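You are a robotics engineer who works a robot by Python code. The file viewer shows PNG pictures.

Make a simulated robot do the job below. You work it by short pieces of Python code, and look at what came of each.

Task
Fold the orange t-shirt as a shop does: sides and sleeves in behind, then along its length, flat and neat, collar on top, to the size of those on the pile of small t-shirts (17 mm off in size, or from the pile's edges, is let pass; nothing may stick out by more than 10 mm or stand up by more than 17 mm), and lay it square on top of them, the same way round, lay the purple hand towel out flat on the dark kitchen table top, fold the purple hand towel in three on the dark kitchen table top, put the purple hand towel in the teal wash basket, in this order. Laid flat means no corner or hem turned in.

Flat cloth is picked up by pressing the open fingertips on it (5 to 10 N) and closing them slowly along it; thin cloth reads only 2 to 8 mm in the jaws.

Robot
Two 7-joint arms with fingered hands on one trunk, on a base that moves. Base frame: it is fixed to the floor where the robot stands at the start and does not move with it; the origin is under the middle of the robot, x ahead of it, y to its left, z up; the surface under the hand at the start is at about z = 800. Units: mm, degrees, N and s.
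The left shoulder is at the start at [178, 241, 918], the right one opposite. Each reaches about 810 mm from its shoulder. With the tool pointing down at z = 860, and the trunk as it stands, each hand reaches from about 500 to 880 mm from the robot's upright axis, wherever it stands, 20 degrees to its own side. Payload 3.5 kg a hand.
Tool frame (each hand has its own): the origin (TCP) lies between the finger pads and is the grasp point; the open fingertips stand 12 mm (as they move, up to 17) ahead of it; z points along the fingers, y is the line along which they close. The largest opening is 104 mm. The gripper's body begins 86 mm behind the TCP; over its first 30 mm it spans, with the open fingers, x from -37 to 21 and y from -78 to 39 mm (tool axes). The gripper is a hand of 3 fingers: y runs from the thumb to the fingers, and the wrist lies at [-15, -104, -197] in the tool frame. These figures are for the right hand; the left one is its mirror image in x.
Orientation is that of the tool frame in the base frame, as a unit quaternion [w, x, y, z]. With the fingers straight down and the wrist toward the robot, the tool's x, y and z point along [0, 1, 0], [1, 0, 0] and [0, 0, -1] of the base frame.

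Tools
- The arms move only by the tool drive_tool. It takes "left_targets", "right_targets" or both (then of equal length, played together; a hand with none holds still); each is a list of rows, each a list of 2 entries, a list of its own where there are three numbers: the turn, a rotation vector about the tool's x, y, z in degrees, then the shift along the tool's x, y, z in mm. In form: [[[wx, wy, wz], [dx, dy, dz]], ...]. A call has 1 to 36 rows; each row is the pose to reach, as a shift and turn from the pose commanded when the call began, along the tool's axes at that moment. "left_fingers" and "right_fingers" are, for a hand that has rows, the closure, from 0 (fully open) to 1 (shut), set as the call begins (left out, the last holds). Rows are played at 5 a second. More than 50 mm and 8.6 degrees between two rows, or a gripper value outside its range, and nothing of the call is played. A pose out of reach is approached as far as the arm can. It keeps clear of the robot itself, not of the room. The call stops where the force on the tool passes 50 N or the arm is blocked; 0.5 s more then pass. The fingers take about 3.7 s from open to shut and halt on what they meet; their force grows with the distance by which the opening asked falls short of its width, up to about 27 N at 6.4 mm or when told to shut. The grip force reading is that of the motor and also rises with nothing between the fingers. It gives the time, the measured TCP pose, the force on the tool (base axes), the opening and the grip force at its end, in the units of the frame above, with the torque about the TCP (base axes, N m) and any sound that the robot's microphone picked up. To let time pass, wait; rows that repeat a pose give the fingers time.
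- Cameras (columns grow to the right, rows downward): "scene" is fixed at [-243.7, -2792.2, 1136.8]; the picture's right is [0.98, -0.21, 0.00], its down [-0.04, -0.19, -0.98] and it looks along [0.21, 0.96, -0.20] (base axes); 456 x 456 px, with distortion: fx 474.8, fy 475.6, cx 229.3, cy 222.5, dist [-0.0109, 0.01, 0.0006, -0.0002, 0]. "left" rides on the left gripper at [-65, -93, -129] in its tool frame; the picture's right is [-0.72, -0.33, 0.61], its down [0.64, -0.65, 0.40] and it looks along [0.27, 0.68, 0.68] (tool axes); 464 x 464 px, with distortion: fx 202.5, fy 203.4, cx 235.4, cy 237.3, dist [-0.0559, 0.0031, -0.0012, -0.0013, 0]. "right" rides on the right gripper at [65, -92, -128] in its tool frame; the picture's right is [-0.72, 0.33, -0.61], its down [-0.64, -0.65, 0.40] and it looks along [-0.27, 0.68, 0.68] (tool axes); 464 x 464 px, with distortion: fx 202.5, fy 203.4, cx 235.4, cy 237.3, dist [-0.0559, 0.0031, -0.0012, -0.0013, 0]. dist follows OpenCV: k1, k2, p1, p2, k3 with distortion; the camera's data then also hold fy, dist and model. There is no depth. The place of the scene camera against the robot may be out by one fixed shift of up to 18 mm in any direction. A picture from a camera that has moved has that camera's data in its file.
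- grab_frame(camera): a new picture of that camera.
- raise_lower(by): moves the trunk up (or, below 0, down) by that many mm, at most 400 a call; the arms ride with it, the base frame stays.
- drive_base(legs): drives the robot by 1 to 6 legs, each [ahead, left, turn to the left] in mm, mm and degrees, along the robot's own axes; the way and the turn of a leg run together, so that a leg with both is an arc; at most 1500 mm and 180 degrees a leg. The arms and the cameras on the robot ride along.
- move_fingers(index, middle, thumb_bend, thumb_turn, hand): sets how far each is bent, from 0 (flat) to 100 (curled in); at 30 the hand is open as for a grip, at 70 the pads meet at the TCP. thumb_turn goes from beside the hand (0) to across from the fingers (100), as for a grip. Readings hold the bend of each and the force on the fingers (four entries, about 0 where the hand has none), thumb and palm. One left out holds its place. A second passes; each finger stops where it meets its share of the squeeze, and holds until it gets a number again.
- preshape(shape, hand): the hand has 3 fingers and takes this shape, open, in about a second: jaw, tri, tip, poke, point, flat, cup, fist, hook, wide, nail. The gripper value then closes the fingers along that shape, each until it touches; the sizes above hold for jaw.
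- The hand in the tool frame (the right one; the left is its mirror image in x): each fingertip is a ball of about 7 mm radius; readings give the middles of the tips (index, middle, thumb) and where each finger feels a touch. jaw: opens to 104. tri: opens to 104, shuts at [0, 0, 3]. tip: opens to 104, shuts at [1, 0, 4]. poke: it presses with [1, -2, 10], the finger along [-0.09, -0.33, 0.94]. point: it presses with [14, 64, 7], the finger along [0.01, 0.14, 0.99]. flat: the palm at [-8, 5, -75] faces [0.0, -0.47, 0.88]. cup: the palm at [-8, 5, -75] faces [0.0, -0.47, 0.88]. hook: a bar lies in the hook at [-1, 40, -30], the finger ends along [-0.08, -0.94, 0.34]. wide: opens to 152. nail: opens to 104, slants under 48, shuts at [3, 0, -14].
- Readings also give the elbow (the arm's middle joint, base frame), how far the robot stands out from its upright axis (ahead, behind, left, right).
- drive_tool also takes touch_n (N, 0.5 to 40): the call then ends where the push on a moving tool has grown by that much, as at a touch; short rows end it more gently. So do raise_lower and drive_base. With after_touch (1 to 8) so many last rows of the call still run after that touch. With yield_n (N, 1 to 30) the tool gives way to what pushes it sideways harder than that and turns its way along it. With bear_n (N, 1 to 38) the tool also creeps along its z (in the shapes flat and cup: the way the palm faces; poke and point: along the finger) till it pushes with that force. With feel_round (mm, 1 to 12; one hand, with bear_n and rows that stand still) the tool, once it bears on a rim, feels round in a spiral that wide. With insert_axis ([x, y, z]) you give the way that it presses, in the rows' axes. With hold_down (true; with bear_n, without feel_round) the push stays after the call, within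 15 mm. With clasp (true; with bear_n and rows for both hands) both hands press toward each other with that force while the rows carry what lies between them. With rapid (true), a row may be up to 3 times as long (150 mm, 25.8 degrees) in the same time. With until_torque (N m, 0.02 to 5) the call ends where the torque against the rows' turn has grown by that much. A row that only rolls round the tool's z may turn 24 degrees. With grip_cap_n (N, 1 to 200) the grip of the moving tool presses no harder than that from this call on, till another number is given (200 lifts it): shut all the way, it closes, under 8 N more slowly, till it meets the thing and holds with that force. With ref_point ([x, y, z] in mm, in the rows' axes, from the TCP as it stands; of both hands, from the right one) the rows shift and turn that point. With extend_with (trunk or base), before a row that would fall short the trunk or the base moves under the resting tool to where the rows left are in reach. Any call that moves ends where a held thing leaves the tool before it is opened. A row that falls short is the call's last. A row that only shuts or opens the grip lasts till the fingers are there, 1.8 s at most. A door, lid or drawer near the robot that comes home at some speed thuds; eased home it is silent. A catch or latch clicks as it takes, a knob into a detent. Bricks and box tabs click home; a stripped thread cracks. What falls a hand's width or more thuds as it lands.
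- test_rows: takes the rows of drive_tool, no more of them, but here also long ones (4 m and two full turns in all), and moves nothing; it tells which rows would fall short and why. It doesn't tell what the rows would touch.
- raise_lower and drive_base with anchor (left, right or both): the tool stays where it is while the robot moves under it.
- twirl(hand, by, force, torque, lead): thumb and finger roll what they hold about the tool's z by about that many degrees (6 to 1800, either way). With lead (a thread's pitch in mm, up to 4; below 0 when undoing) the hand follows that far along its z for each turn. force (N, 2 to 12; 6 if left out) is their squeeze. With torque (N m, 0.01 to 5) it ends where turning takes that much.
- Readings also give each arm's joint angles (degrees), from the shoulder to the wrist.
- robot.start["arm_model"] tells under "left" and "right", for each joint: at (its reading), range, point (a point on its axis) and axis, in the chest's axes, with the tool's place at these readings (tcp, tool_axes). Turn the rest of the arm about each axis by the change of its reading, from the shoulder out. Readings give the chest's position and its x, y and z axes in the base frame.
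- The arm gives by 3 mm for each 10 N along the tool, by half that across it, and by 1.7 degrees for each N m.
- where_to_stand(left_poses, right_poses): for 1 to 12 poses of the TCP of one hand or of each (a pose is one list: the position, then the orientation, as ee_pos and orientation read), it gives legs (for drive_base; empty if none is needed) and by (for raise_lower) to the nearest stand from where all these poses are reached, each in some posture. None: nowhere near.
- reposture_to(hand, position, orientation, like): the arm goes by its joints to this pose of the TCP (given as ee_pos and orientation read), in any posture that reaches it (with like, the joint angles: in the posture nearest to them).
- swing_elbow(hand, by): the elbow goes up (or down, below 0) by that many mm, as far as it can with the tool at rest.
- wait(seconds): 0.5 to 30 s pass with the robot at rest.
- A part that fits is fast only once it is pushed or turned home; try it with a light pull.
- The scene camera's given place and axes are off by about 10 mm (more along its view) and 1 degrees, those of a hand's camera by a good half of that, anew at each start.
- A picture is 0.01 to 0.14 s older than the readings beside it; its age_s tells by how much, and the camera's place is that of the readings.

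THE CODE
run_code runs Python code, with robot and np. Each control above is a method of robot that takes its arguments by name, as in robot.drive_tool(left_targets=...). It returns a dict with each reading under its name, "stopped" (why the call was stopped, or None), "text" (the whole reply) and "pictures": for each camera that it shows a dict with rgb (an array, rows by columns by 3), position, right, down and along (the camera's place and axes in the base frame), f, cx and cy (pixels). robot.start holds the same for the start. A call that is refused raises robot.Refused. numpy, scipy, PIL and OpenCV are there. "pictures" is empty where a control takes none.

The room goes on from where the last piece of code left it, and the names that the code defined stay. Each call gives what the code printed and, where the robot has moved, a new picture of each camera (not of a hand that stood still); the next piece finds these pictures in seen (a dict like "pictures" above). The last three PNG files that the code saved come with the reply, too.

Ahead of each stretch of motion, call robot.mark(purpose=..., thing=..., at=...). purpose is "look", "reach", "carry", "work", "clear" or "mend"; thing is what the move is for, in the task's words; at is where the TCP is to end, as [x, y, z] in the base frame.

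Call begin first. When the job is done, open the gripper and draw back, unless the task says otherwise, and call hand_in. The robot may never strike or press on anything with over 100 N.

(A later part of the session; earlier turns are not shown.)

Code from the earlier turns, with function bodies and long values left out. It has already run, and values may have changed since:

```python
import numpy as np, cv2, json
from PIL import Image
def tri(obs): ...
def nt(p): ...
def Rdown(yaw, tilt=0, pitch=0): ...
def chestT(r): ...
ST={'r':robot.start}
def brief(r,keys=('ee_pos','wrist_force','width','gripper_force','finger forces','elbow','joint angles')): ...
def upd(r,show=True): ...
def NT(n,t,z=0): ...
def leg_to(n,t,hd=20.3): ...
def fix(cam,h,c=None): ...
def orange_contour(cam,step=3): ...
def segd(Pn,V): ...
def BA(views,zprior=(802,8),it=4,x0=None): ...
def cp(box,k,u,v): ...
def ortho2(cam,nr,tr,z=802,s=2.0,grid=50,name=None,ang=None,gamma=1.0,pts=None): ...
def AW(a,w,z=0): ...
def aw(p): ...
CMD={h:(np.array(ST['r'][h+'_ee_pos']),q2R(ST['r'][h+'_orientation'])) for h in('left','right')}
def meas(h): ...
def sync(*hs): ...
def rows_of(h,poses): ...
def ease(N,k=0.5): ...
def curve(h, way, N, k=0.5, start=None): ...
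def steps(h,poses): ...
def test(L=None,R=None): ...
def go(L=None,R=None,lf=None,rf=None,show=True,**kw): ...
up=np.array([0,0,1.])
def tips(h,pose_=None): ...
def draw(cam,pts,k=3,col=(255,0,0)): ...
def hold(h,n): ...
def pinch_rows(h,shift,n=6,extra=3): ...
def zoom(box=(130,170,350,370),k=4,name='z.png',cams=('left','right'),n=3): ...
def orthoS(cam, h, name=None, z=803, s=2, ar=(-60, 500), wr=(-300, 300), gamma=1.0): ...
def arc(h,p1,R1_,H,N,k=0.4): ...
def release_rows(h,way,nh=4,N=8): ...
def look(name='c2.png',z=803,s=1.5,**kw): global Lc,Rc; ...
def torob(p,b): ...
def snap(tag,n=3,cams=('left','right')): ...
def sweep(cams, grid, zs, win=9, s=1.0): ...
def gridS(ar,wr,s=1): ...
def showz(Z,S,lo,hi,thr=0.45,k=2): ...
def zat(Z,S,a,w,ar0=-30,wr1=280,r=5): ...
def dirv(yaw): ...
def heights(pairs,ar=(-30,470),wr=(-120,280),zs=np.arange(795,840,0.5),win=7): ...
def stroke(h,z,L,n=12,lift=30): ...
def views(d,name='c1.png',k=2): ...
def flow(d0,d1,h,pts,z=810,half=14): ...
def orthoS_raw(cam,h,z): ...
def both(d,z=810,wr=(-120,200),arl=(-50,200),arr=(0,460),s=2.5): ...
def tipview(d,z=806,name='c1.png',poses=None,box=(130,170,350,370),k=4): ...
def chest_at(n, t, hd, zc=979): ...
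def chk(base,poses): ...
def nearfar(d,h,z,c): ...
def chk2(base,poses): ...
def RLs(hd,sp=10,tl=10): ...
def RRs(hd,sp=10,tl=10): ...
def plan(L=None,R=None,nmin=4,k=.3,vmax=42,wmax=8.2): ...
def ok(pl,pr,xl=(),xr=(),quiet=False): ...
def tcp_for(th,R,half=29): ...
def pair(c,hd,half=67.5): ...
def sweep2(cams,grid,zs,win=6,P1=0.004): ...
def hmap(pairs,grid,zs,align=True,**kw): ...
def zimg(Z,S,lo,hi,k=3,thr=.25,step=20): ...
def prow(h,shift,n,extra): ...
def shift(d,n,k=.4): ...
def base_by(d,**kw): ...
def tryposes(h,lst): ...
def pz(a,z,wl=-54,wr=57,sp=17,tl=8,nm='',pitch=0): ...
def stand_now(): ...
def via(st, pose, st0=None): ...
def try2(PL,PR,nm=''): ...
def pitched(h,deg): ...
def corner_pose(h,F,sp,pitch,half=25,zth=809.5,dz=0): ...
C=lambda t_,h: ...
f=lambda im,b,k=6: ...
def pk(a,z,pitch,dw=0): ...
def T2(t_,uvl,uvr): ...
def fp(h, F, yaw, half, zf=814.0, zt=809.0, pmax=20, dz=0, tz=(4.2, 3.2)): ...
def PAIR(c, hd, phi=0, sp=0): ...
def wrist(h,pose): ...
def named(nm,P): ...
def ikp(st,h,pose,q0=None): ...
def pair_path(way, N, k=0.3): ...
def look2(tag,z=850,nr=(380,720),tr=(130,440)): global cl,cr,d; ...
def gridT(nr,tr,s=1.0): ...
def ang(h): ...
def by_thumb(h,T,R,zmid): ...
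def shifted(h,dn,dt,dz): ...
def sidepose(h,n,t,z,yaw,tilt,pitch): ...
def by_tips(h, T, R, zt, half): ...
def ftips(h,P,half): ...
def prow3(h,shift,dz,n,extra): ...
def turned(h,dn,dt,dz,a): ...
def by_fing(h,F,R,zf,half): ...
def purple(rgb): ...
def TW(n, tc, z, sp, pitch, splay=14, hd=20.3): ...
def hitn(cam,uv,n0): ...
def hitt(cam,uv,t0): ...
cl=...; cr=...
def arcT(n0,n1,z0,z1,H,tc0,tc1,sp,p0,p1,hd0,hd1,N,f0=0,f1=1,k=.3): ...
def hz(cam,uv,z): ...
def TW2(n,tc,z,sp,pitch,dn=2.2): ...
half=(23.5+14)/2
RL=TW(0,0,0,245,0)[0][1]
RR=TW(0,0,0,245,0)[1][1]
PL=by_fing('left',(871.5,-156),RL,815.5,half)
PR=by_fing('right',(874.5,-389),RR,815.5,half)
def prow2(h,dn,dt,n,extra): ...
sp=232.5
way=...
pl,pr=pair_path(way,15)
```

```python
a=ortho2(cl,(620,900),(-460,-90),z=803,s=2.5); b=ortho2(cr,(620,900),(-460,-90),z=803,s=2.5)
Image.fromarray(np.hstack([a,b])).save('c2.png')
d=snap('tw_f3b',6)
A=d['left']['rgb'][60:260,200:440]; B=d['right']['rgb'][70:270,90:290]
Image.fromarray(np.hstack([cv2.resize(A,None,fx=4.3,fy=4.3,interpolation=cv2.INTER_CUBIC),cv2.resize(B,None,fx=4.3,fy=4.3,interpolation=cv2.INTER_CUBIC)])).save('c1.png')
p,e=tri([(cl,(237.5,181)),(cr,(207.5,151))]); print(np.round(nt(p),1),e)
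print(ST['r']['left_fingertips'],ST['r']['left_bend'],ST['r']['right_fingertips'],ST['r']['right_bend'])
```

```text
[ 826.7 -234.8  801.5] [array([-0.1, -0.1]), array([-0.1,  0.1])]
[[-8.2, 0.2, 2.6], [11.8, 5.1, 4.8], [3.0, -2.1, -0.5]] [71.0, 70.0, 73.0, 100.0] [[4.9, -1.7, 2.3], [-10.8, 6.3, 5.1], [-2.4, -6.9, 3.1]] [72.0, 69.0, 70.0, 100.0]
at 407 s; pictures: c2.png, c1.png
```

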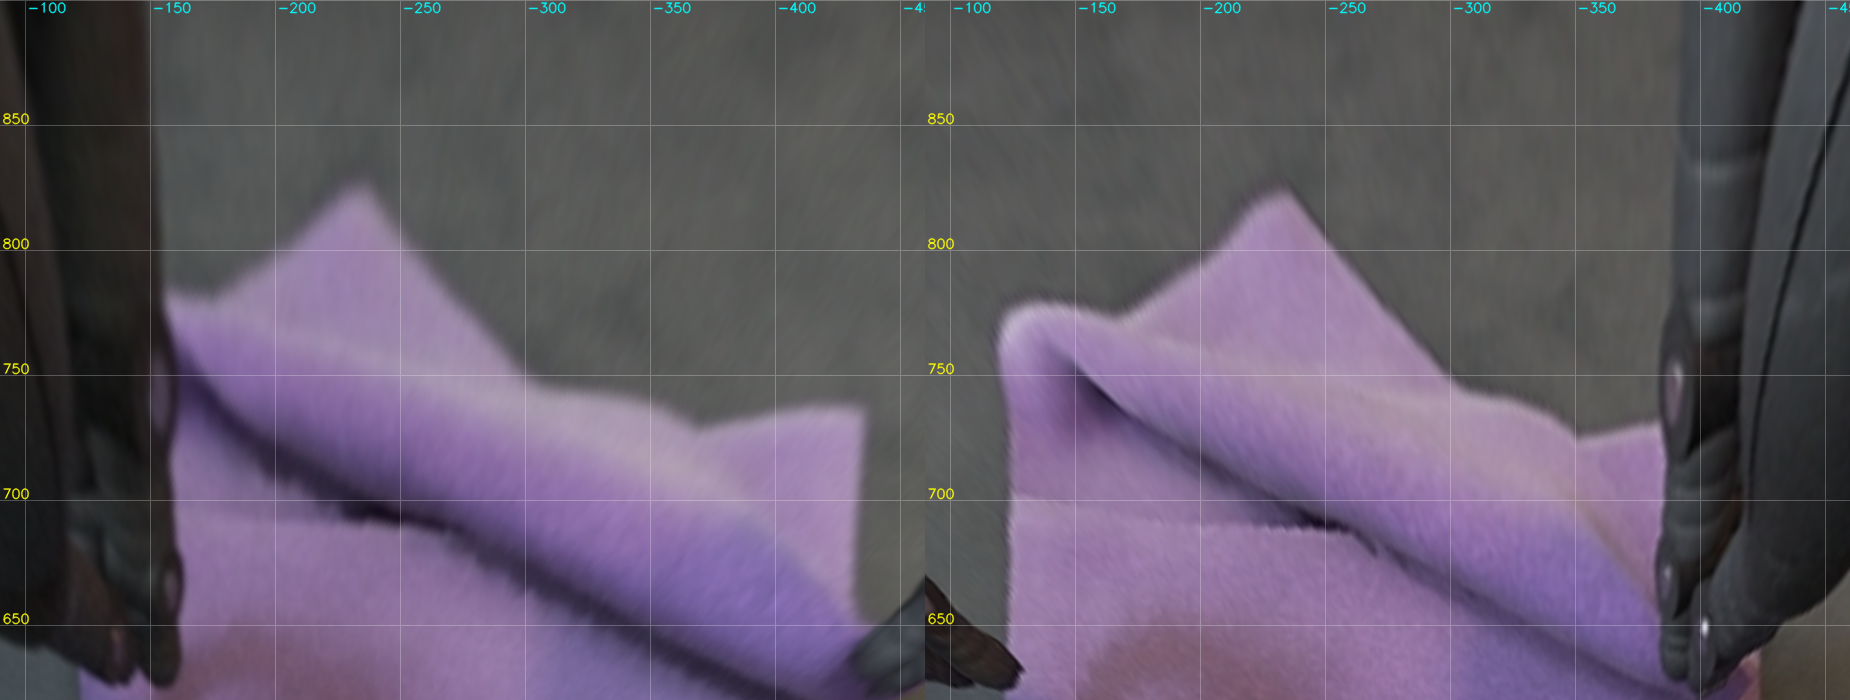

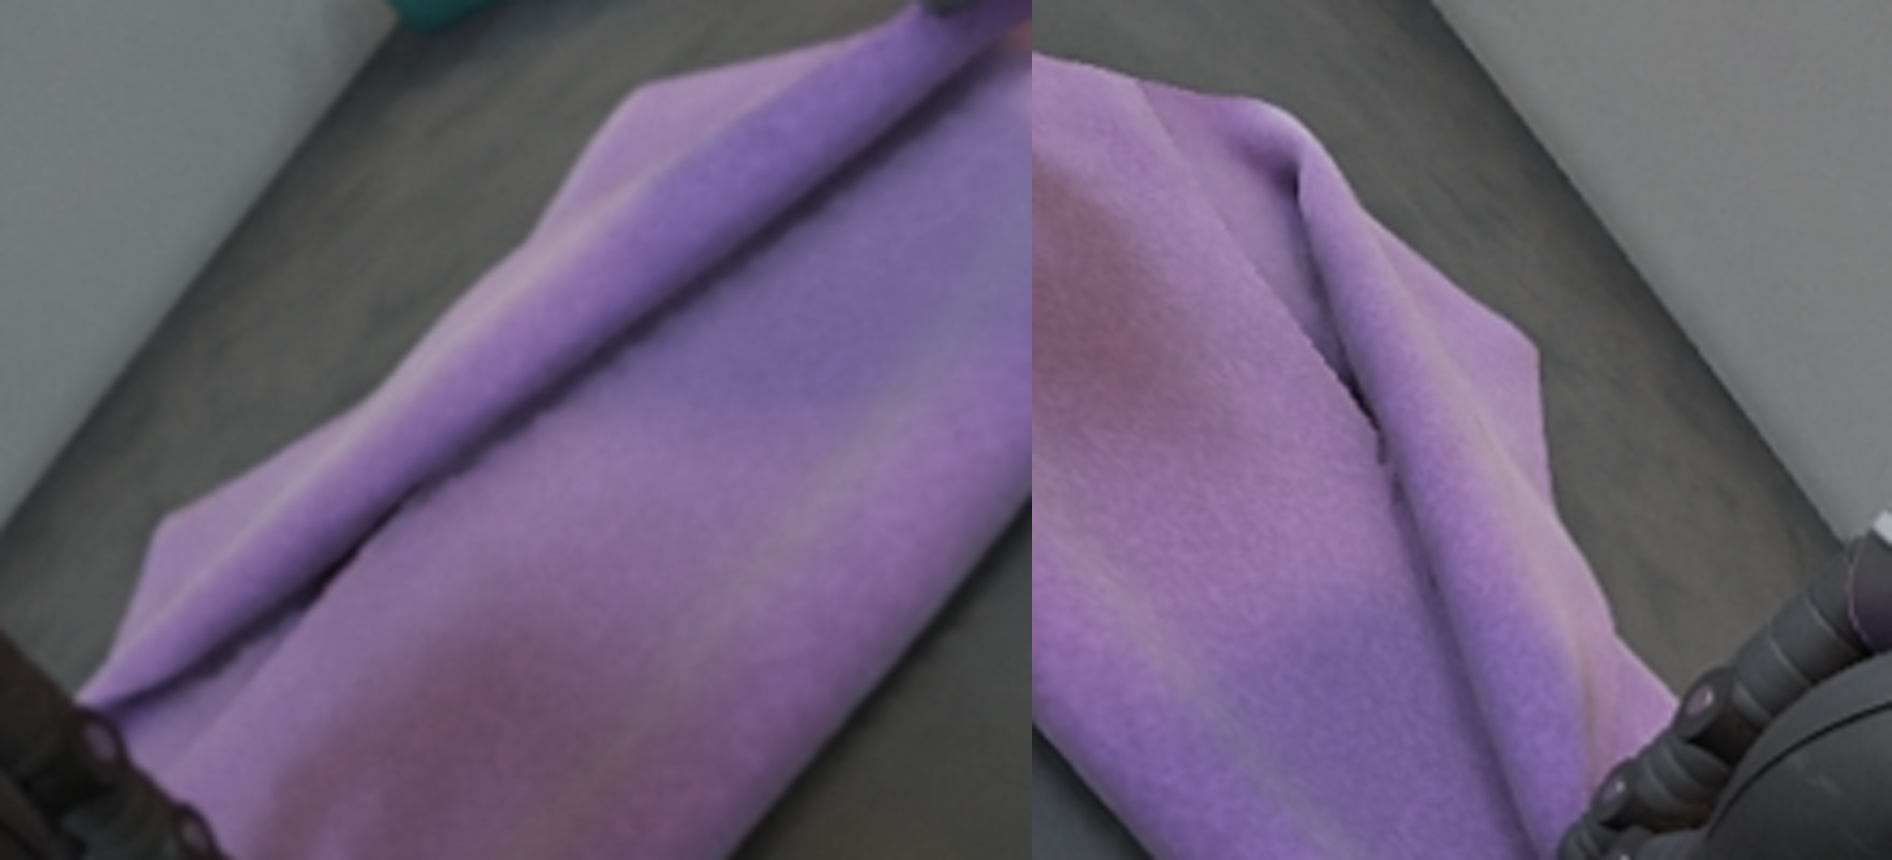

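```python
C=np.array([826.5,-235]); u_=np.array([-.77,-.64]); v_=np.array([-.64,.77])
half=(27+14)/2
RLm=Rdown(20.3-56)
F=C+28*u_+10*v_
PL=by_fing('left',F,RLm,818,half)
print(np.round(nt(PL[0])),np.round(ftips('left',PL,half)))
mid=(NT(700,-190,875),Rdown(20.3-38,0,-5)); mid2=(PL[0]+NT(-8,3,28),RLm)
pl,_=plan([mid,mid2,PL],None,nmin=11)
print(len(pl))
if ok(pl,None,[(PL[0]-up*8,RLm)]):
    robot.mark(purpose='mend',thing='purple hand towel',at=[float(v) for v in PL[0]])
    go(pl,None,lf=0.74)
    look2('tw_f4',z=802,nr=(680,880),tr=(-380,-90))
    print(np.round(nt(tips('left')),1))
```

```text
[ 785. -230.  822.] [[ 791. -250.  818.]
 [ 806. -240.  818.]
 [ 773. -213.  819.]]
11
every row is in reach
stopped: None t 409.5 base [138.1, -238.5, 20.1] chest [266.2, -192.7, 982.0]
  left ee_pos [816.2, 58.1, 818.2] | wrist_force [0.4, 0.0, 0.2] | width 26.8 | gripper_force 0.1 | finger forces [0.1, 0.0, 0.0, 0.0, 0.0, 0.1] | elbow [470.0, 178.0, 965.0] | joint angles [108.0, 12.2, -70.2, 50.6, 87.1, -67.6, -20.9]
  right ee_pos [695.3, -155.7, 844.2] | wrist_force [-1.1, 0.5, -0.2] | width 0.0 | gripper_force 26.2 | finger forces [0.0, 0.1, 0.0, 0.1, 0.0, 0.0] | elbow [655.0, -507.0, 974.0] | joint angles [110.1, 43.7, -78.2, 134.3, 49.3, -88.0, 73.2]
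[[ 791.8 -248.5  814.1]
 [ 807.  -239.9  815.2]
 [ 773.1 -210.5  815.9]]
at 410 s; pictures: scene, left, c1.png, c2.png
```

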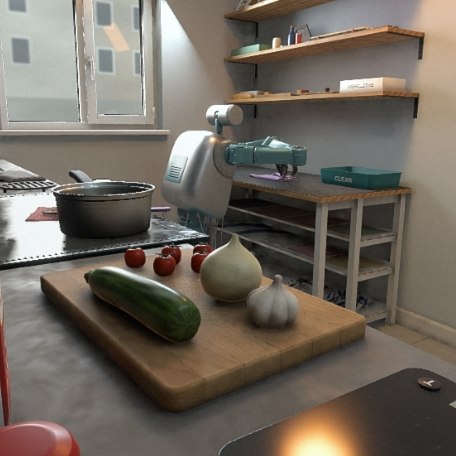

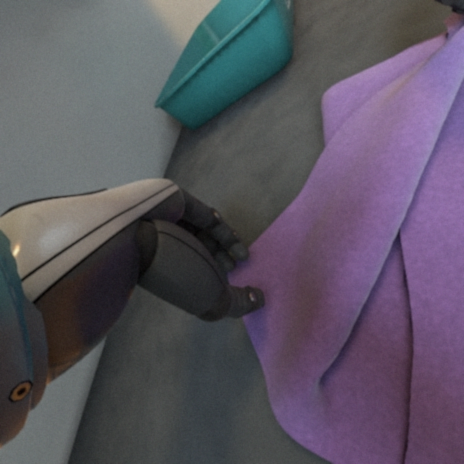

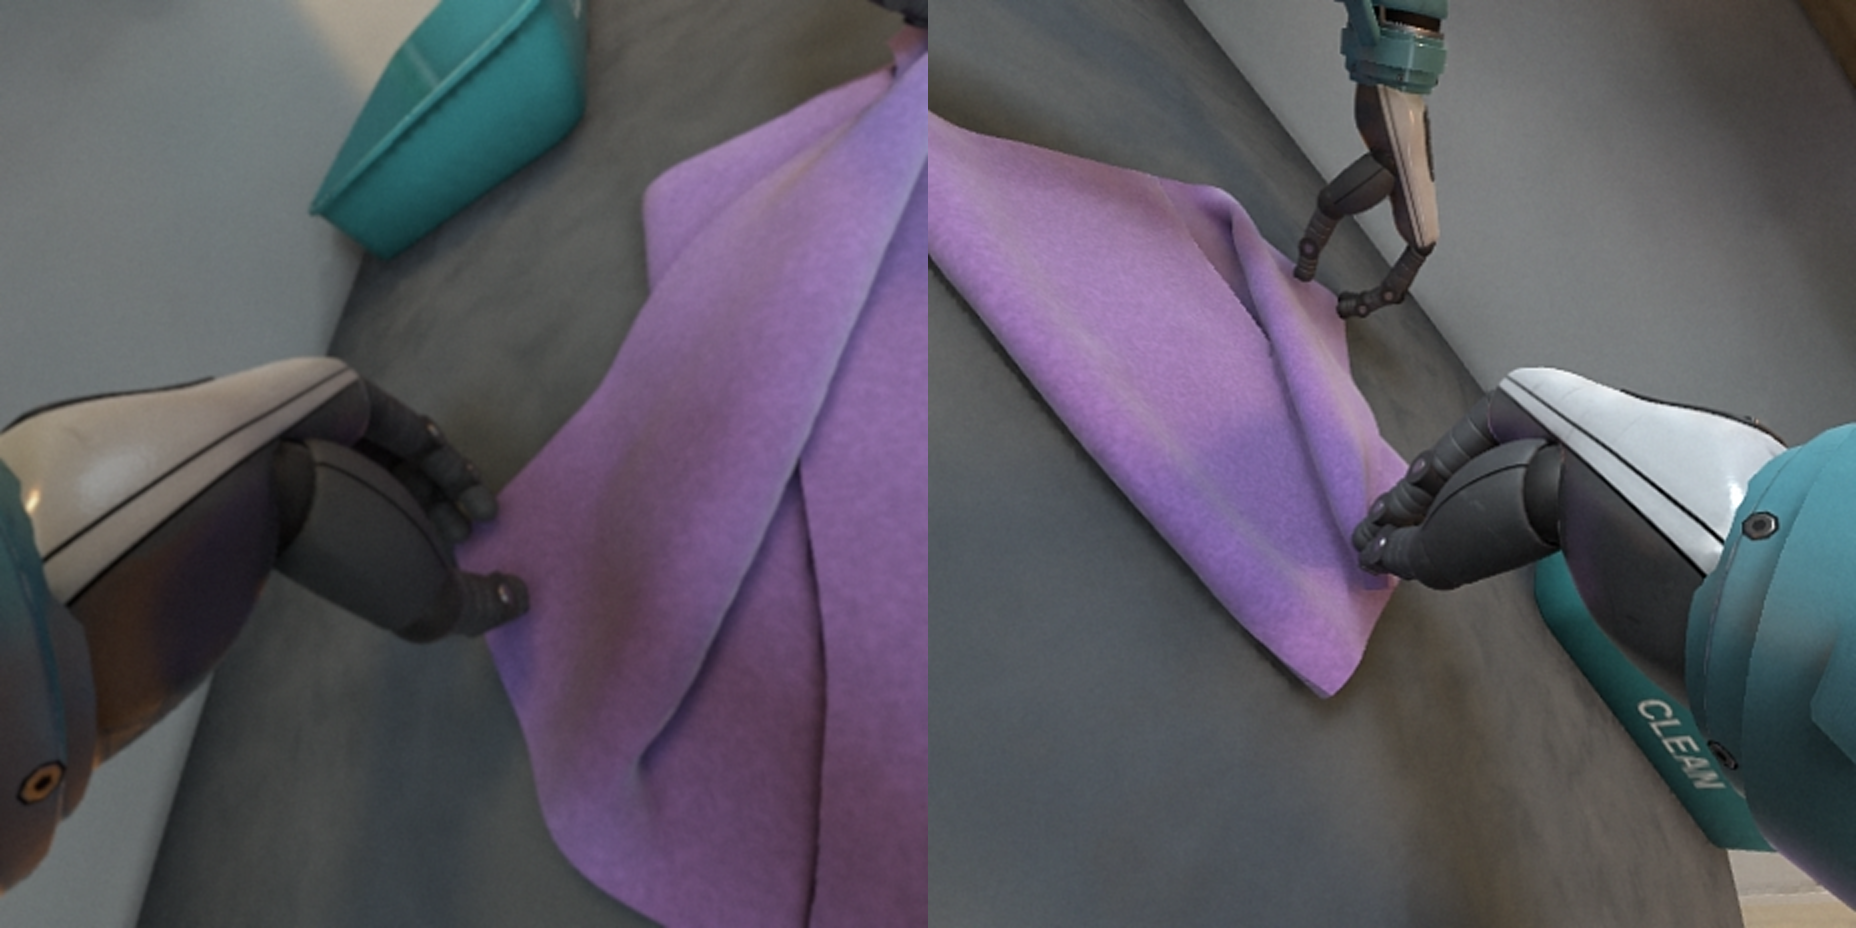

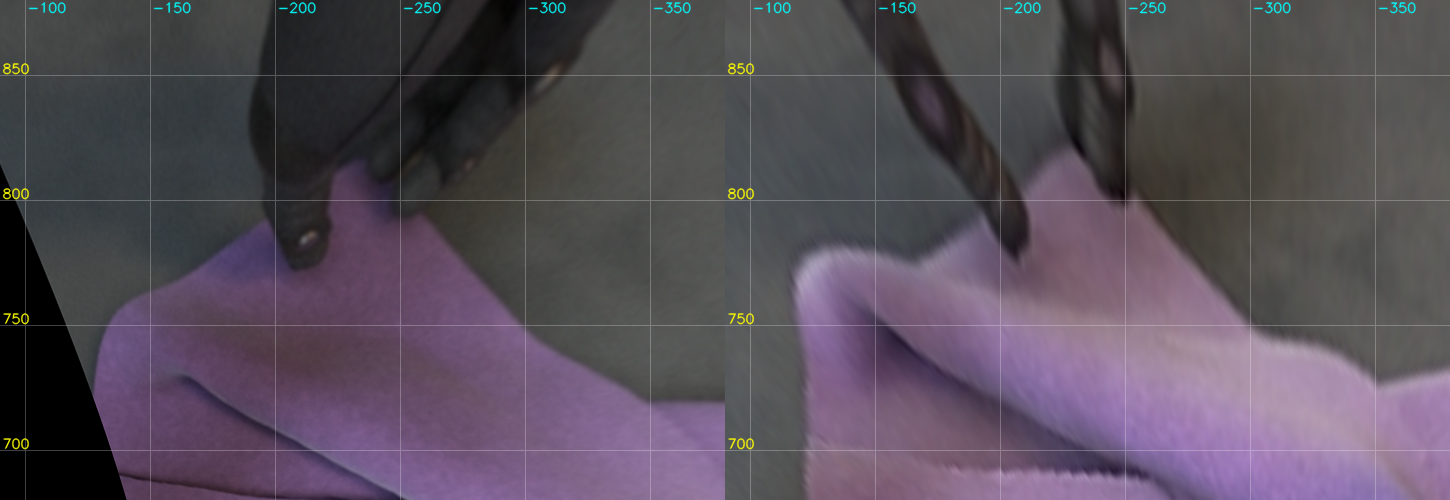

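```python
robot.mark(purpose='mend',thing='purple hand towel',at=[float(v) for v in PL[0]-up*7])
sync('left')
go(hold('left',2),None,bear_n=6)
go(prow('left',-3,5,4),None,lf=1,bear_n=6,grip_cap_n=14)
look2('tw_f5',z=802,nr=(680,880),tr=(-380,-90))
print(ST['r']['left_fingertips'],ST['r']['left_bend'],np.round(nt(meas('left')[0]),1))
```

```text
stopped: None t 410.4 base [138.1, -238.5, 20.1] chest [266.1, -192.7, 982.1]
  left ee_pos [816.4, 58.0, 814.7] | wrist_force [-0.3, 0.8, 3.6] | width 26.4 | gripper_force 0.1 | finger forces [0.0, 0.0, 0.0, 0.1, 0.0, 0.0] | elbow [470.0, 179.0, 963.0] | joint angles [107.6, 12.3, -70.2, 50.9, 86.8, -67.2, -20.8]
  right ee_pos [695.2, -155.8, 844.1] | wrist_force [-0.8, 0.4, 0.1] | width 0.0 | gripper_force 27.1 | finger forces [0.0, 0.1, 0.0, 0.1, 0.0, 0.0] | elbow [655.0, -507.0, 974.0] | joint angles [110.1, 43.7, -78.3, 134.3, 49.3, -88.0, 73.2]
stopped: None t 413.6 base [138.1, -238.5, 20.1] chest [266.1, -192.9, 982.1]
  left ee_pos [815.1, 58.9, 814.8] | wrist_force [2.4, -0.1, 6.3] | width 0.0 | gripper_force 13.9 | finger forces [0.0, 0.1, 0.0, 0.1, 0.0, 0.0] | elbow [468.0, 182.0, 961.0] | joint angles [107.3, 13.0, -70.1, 52.0, 86.6, -67.0, -20.4]
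  right ee_pos [695.2, -155.9, 844.2] | wrist_force [-0.7, 0.4, -0.4] | width 0.0 | gripper_force 26.9 | finger forces [0.1, 0.1, 0.0, 0.0, 0.0, 0.1] | elbow [655.0, -507.0, 974.0] | joint angles [110.1, 43.7, -78.2, 134.3, 49.3, -88.0, 73.2]
[[-6.7, 5.7, 3.9], [12.7, 6.0, 3.6], [0.8, -8.9, 4.1]] [70.0, 70.0, 70.0, 100.0] [ 784.9 -227.5  814.8]
at 414 s; pictures: scene, left, c1.png, c2.png
```

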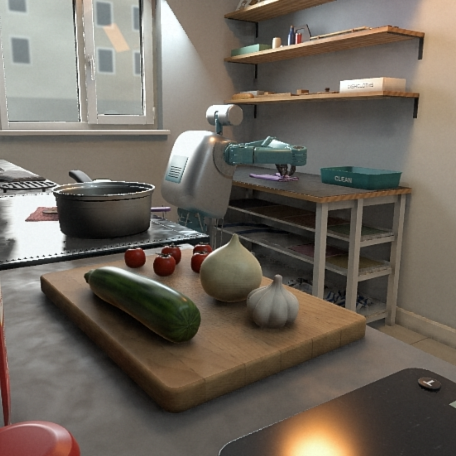

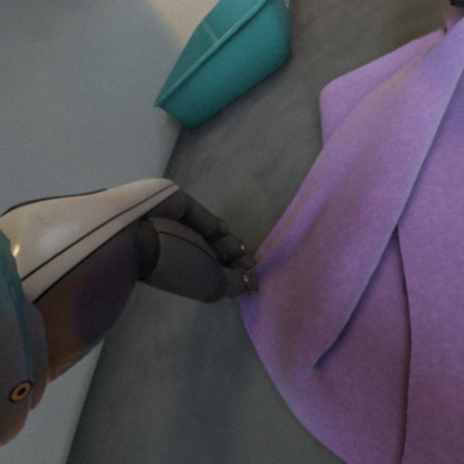

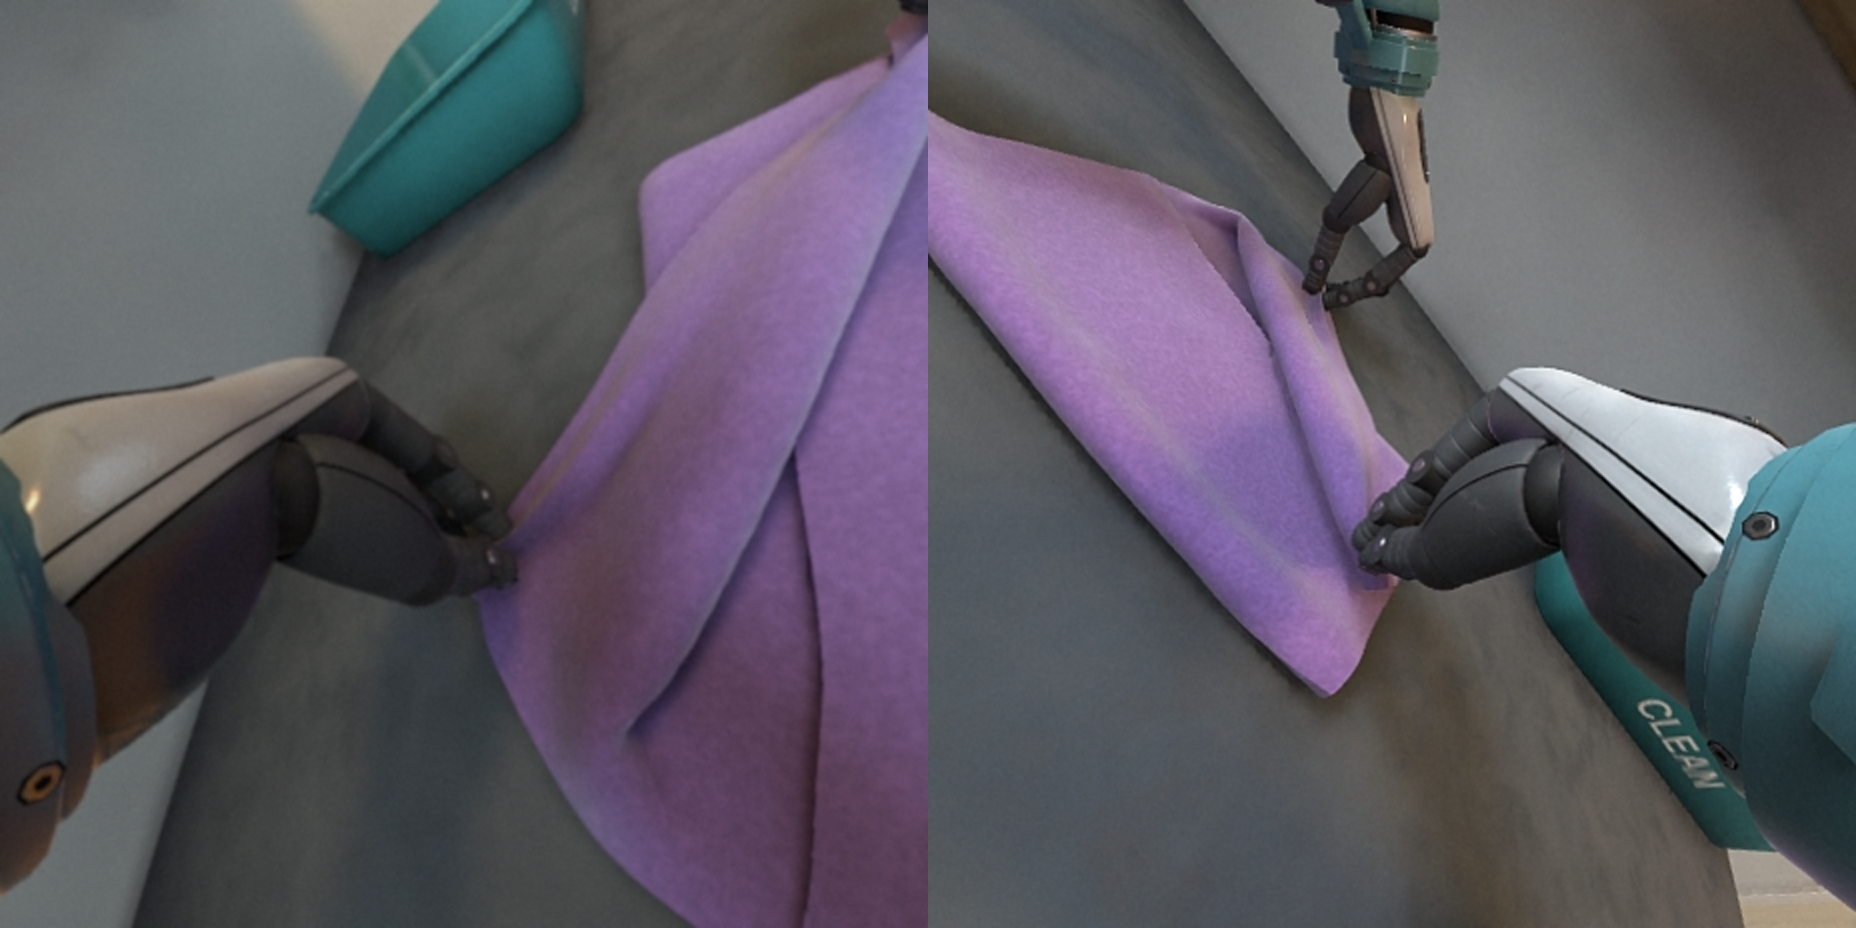

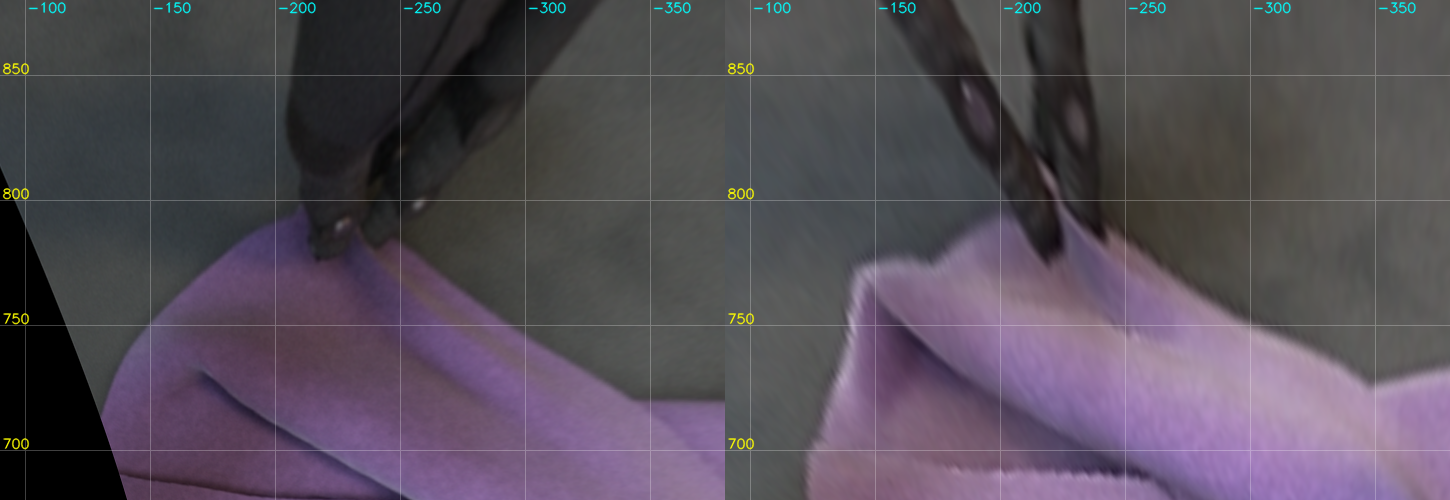

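```python
sync('left')
E=TW2(735,-270.5,924,237,-5,1.3)
E[0]=(E[0][0],Rdown(20.3-10,0,-5))
Rw=[TW2(622,-272,880,232.5,-11,1)[1],TW2(660,-272,909,232.5,-9,1)[1],TW2(702,-272.5,922,232.5,-7,1)[1],E[1]]
Lw=[(NT(785,-212,845),Rdown(20.3-46,0,-1)),(NT(776,-186,885),Rdown(20.3-33,0,-2)),(NT(754,-161,913),Rdown(20.3-20,0,-4)),E[0]]
pl,pr=pair_path([list(x) for x in zip(Lw,Rw)],11)
print([int(np.linalg.norm(a[0]-b[0])) for a,b in zip(pl,pr)],steps('left',pl),steps('right',pr))
if ok(pl,pr):
    robot.mark(purpose='mend',thing='purple hand towel',at=[float(v) for v in pl[-1][0]])
    go(pl,pr)
    look2('tw_f6',z=803,nr=(600,860),tr=(-460,-90))
```

```text
[246, 244, 241, 238, 235, 233, 233, 233, 233, 234, 237] (np.float64(18.918371141292962), np.float64(4.971352601647038)) (np.float64(18.083745050262937), np.float64(0.7916356013059245))
every row is in reach
stopped: None t 416.3 base [138.1, -238.5, 20.1] chest [266.5, -192.6, 981.8]
  left ee_pos [740.8, 113.3, 920.7] | wrist_force [0.6, 0.4, 0.4] | width 0.0 | gripper_force 13.4 | finger forces [0.0, 0.0, 0.0, 0.1, 0.1, 0.1] | elbow [405.0, 260.0, 1013.0] | joint angles [118.3, 32.0, -73.7, 91.9, 64.7, -81.8, 48.5]
  right ee_pos [826.1, -108.9, 920.4] | wrist_force [-0.8, -0.3, -0.5] | width 0.0 | gripper_force 27.0 | finger forces [0.0, 0.1, 0.0, 0.0, 0.1, 0.0] | elbow [666.0, -440.0, 1012.0] | joint angles [117.9, 30.6, -73.2, 90.2, 65.2, -80.6, 44.2]
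at 416 s; pictures: scene, right, left, c1.png, c2.png
```

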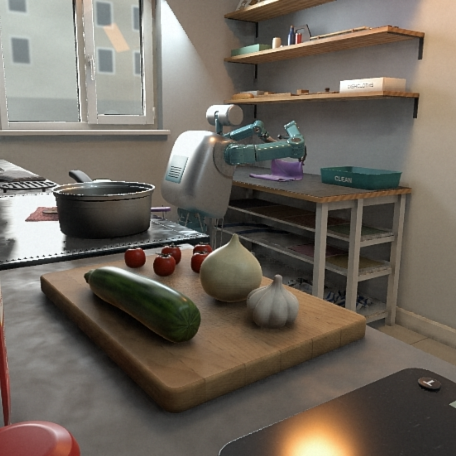

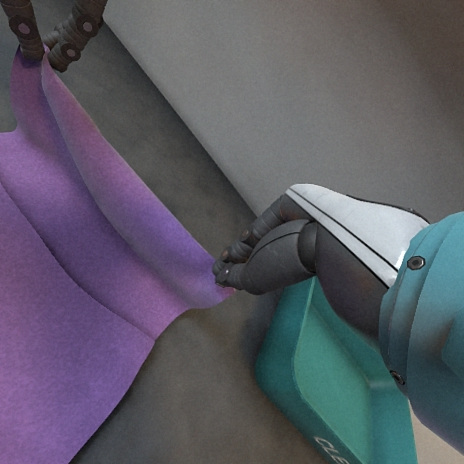

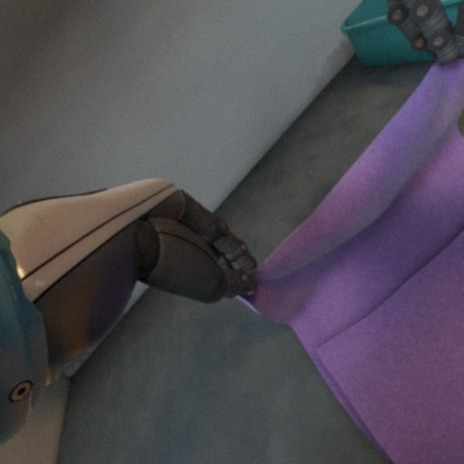

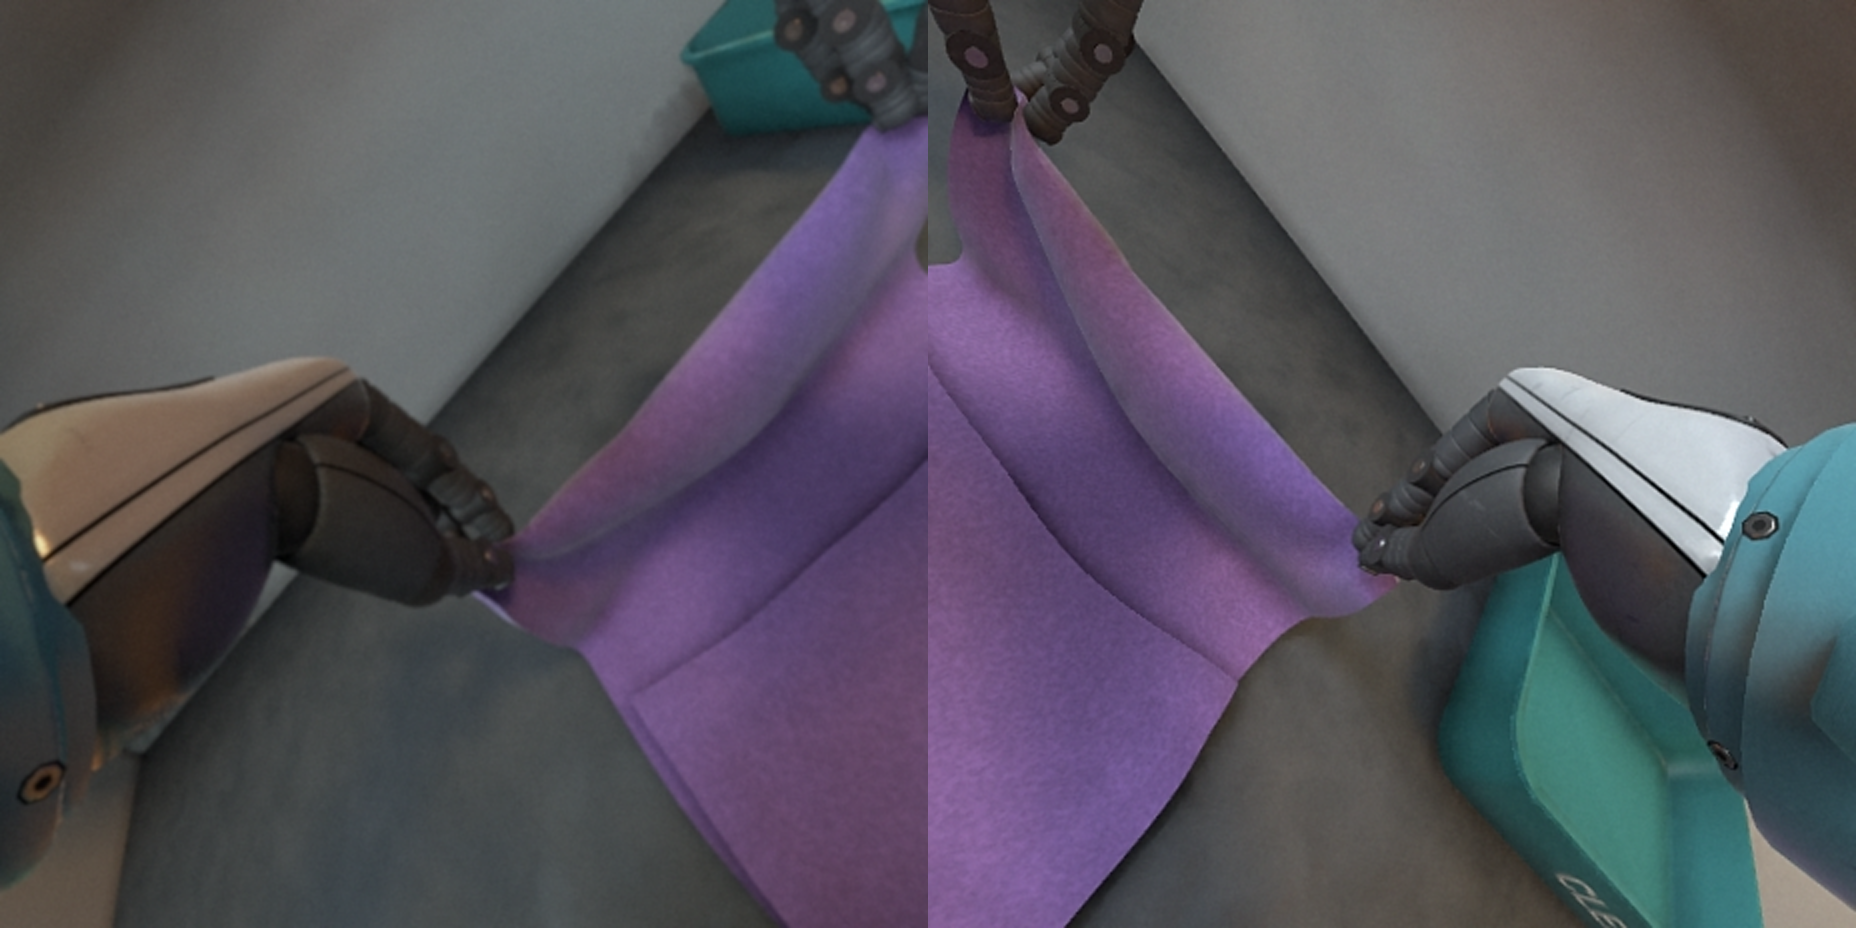

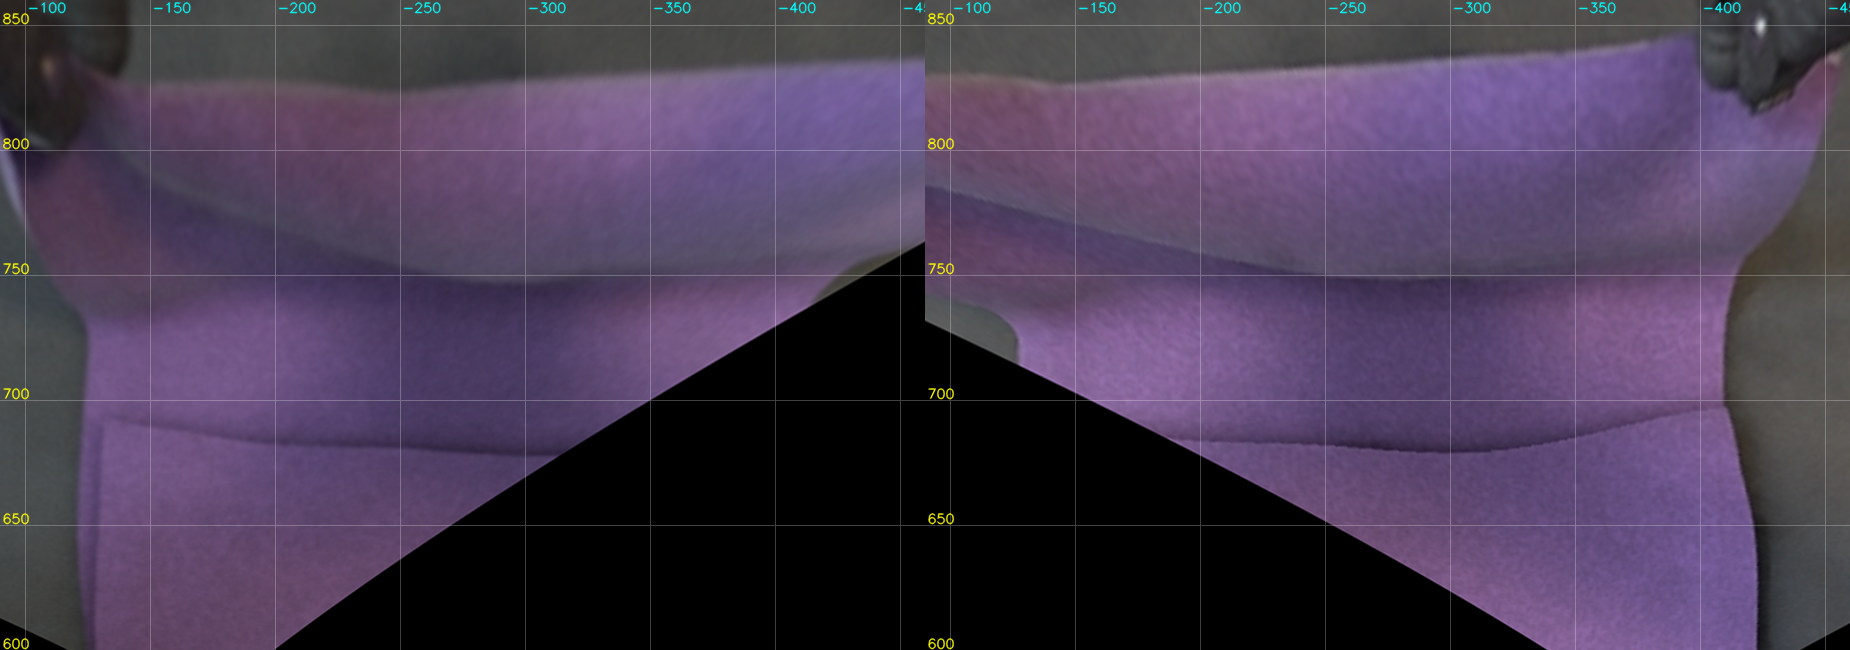

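```python
def TW3(n,z,p,sp=241,tc=-269,dn=-1):
    W=TW2(n,tc,z,sp,p,dn); W[0]=(W[0][0],Rdown(20.3-10,0,p)); return W
way=[TW3(700,922,-7,240),TW3(659,910,-9),TW3(621,880,-11),TW3(597,848,-12)]
pl,pr=pair_path(way,9)
if ok(pl,pr):
    robot.mark(purpose='work',thing='purple hand towel',at=[float(v) for v in pl[-1][0]])
    go(pl,pr)
    look2('tw_f7',z=812,nr=(500,780),tr=(-460,-90))
```

```text
every row is in reach
stopped: None t 418.6 base [138.1, -238.5, 20.1] chest [267.1, -192.4, 980.3]
  left ee_pos [611.1, 69.0, 844.9] | wrist_force [0.9, 0.3, 1.3] | width 0.0 | gripper_force 13.9 | finger forces [0.0, 0.0, 0.1, 0.0, 0.0, 0.0] | elbow [344.0, 307.0, 974.0] | joint angles [110.6, 47.2, -78.1, 136.1, 49.8, -87.1, 77.1]
  right ee_pos [693.9, -158.4, 845.9] | wrist_force [-0.4, 0.4, -0.6] | width 0.0 | gripper_force 26.8 | finger forces [0.0, 0.0, 0.0, 0.0, 0.1, 0.1] | elbow [655.0, -508.0, 972.0] | joint angles [110.1, 44.1, -77.2, 135.0, 49.8, -88.8, 73.2]
at 419 s; pictures: scene, right, left, c1.png, c2.png
```

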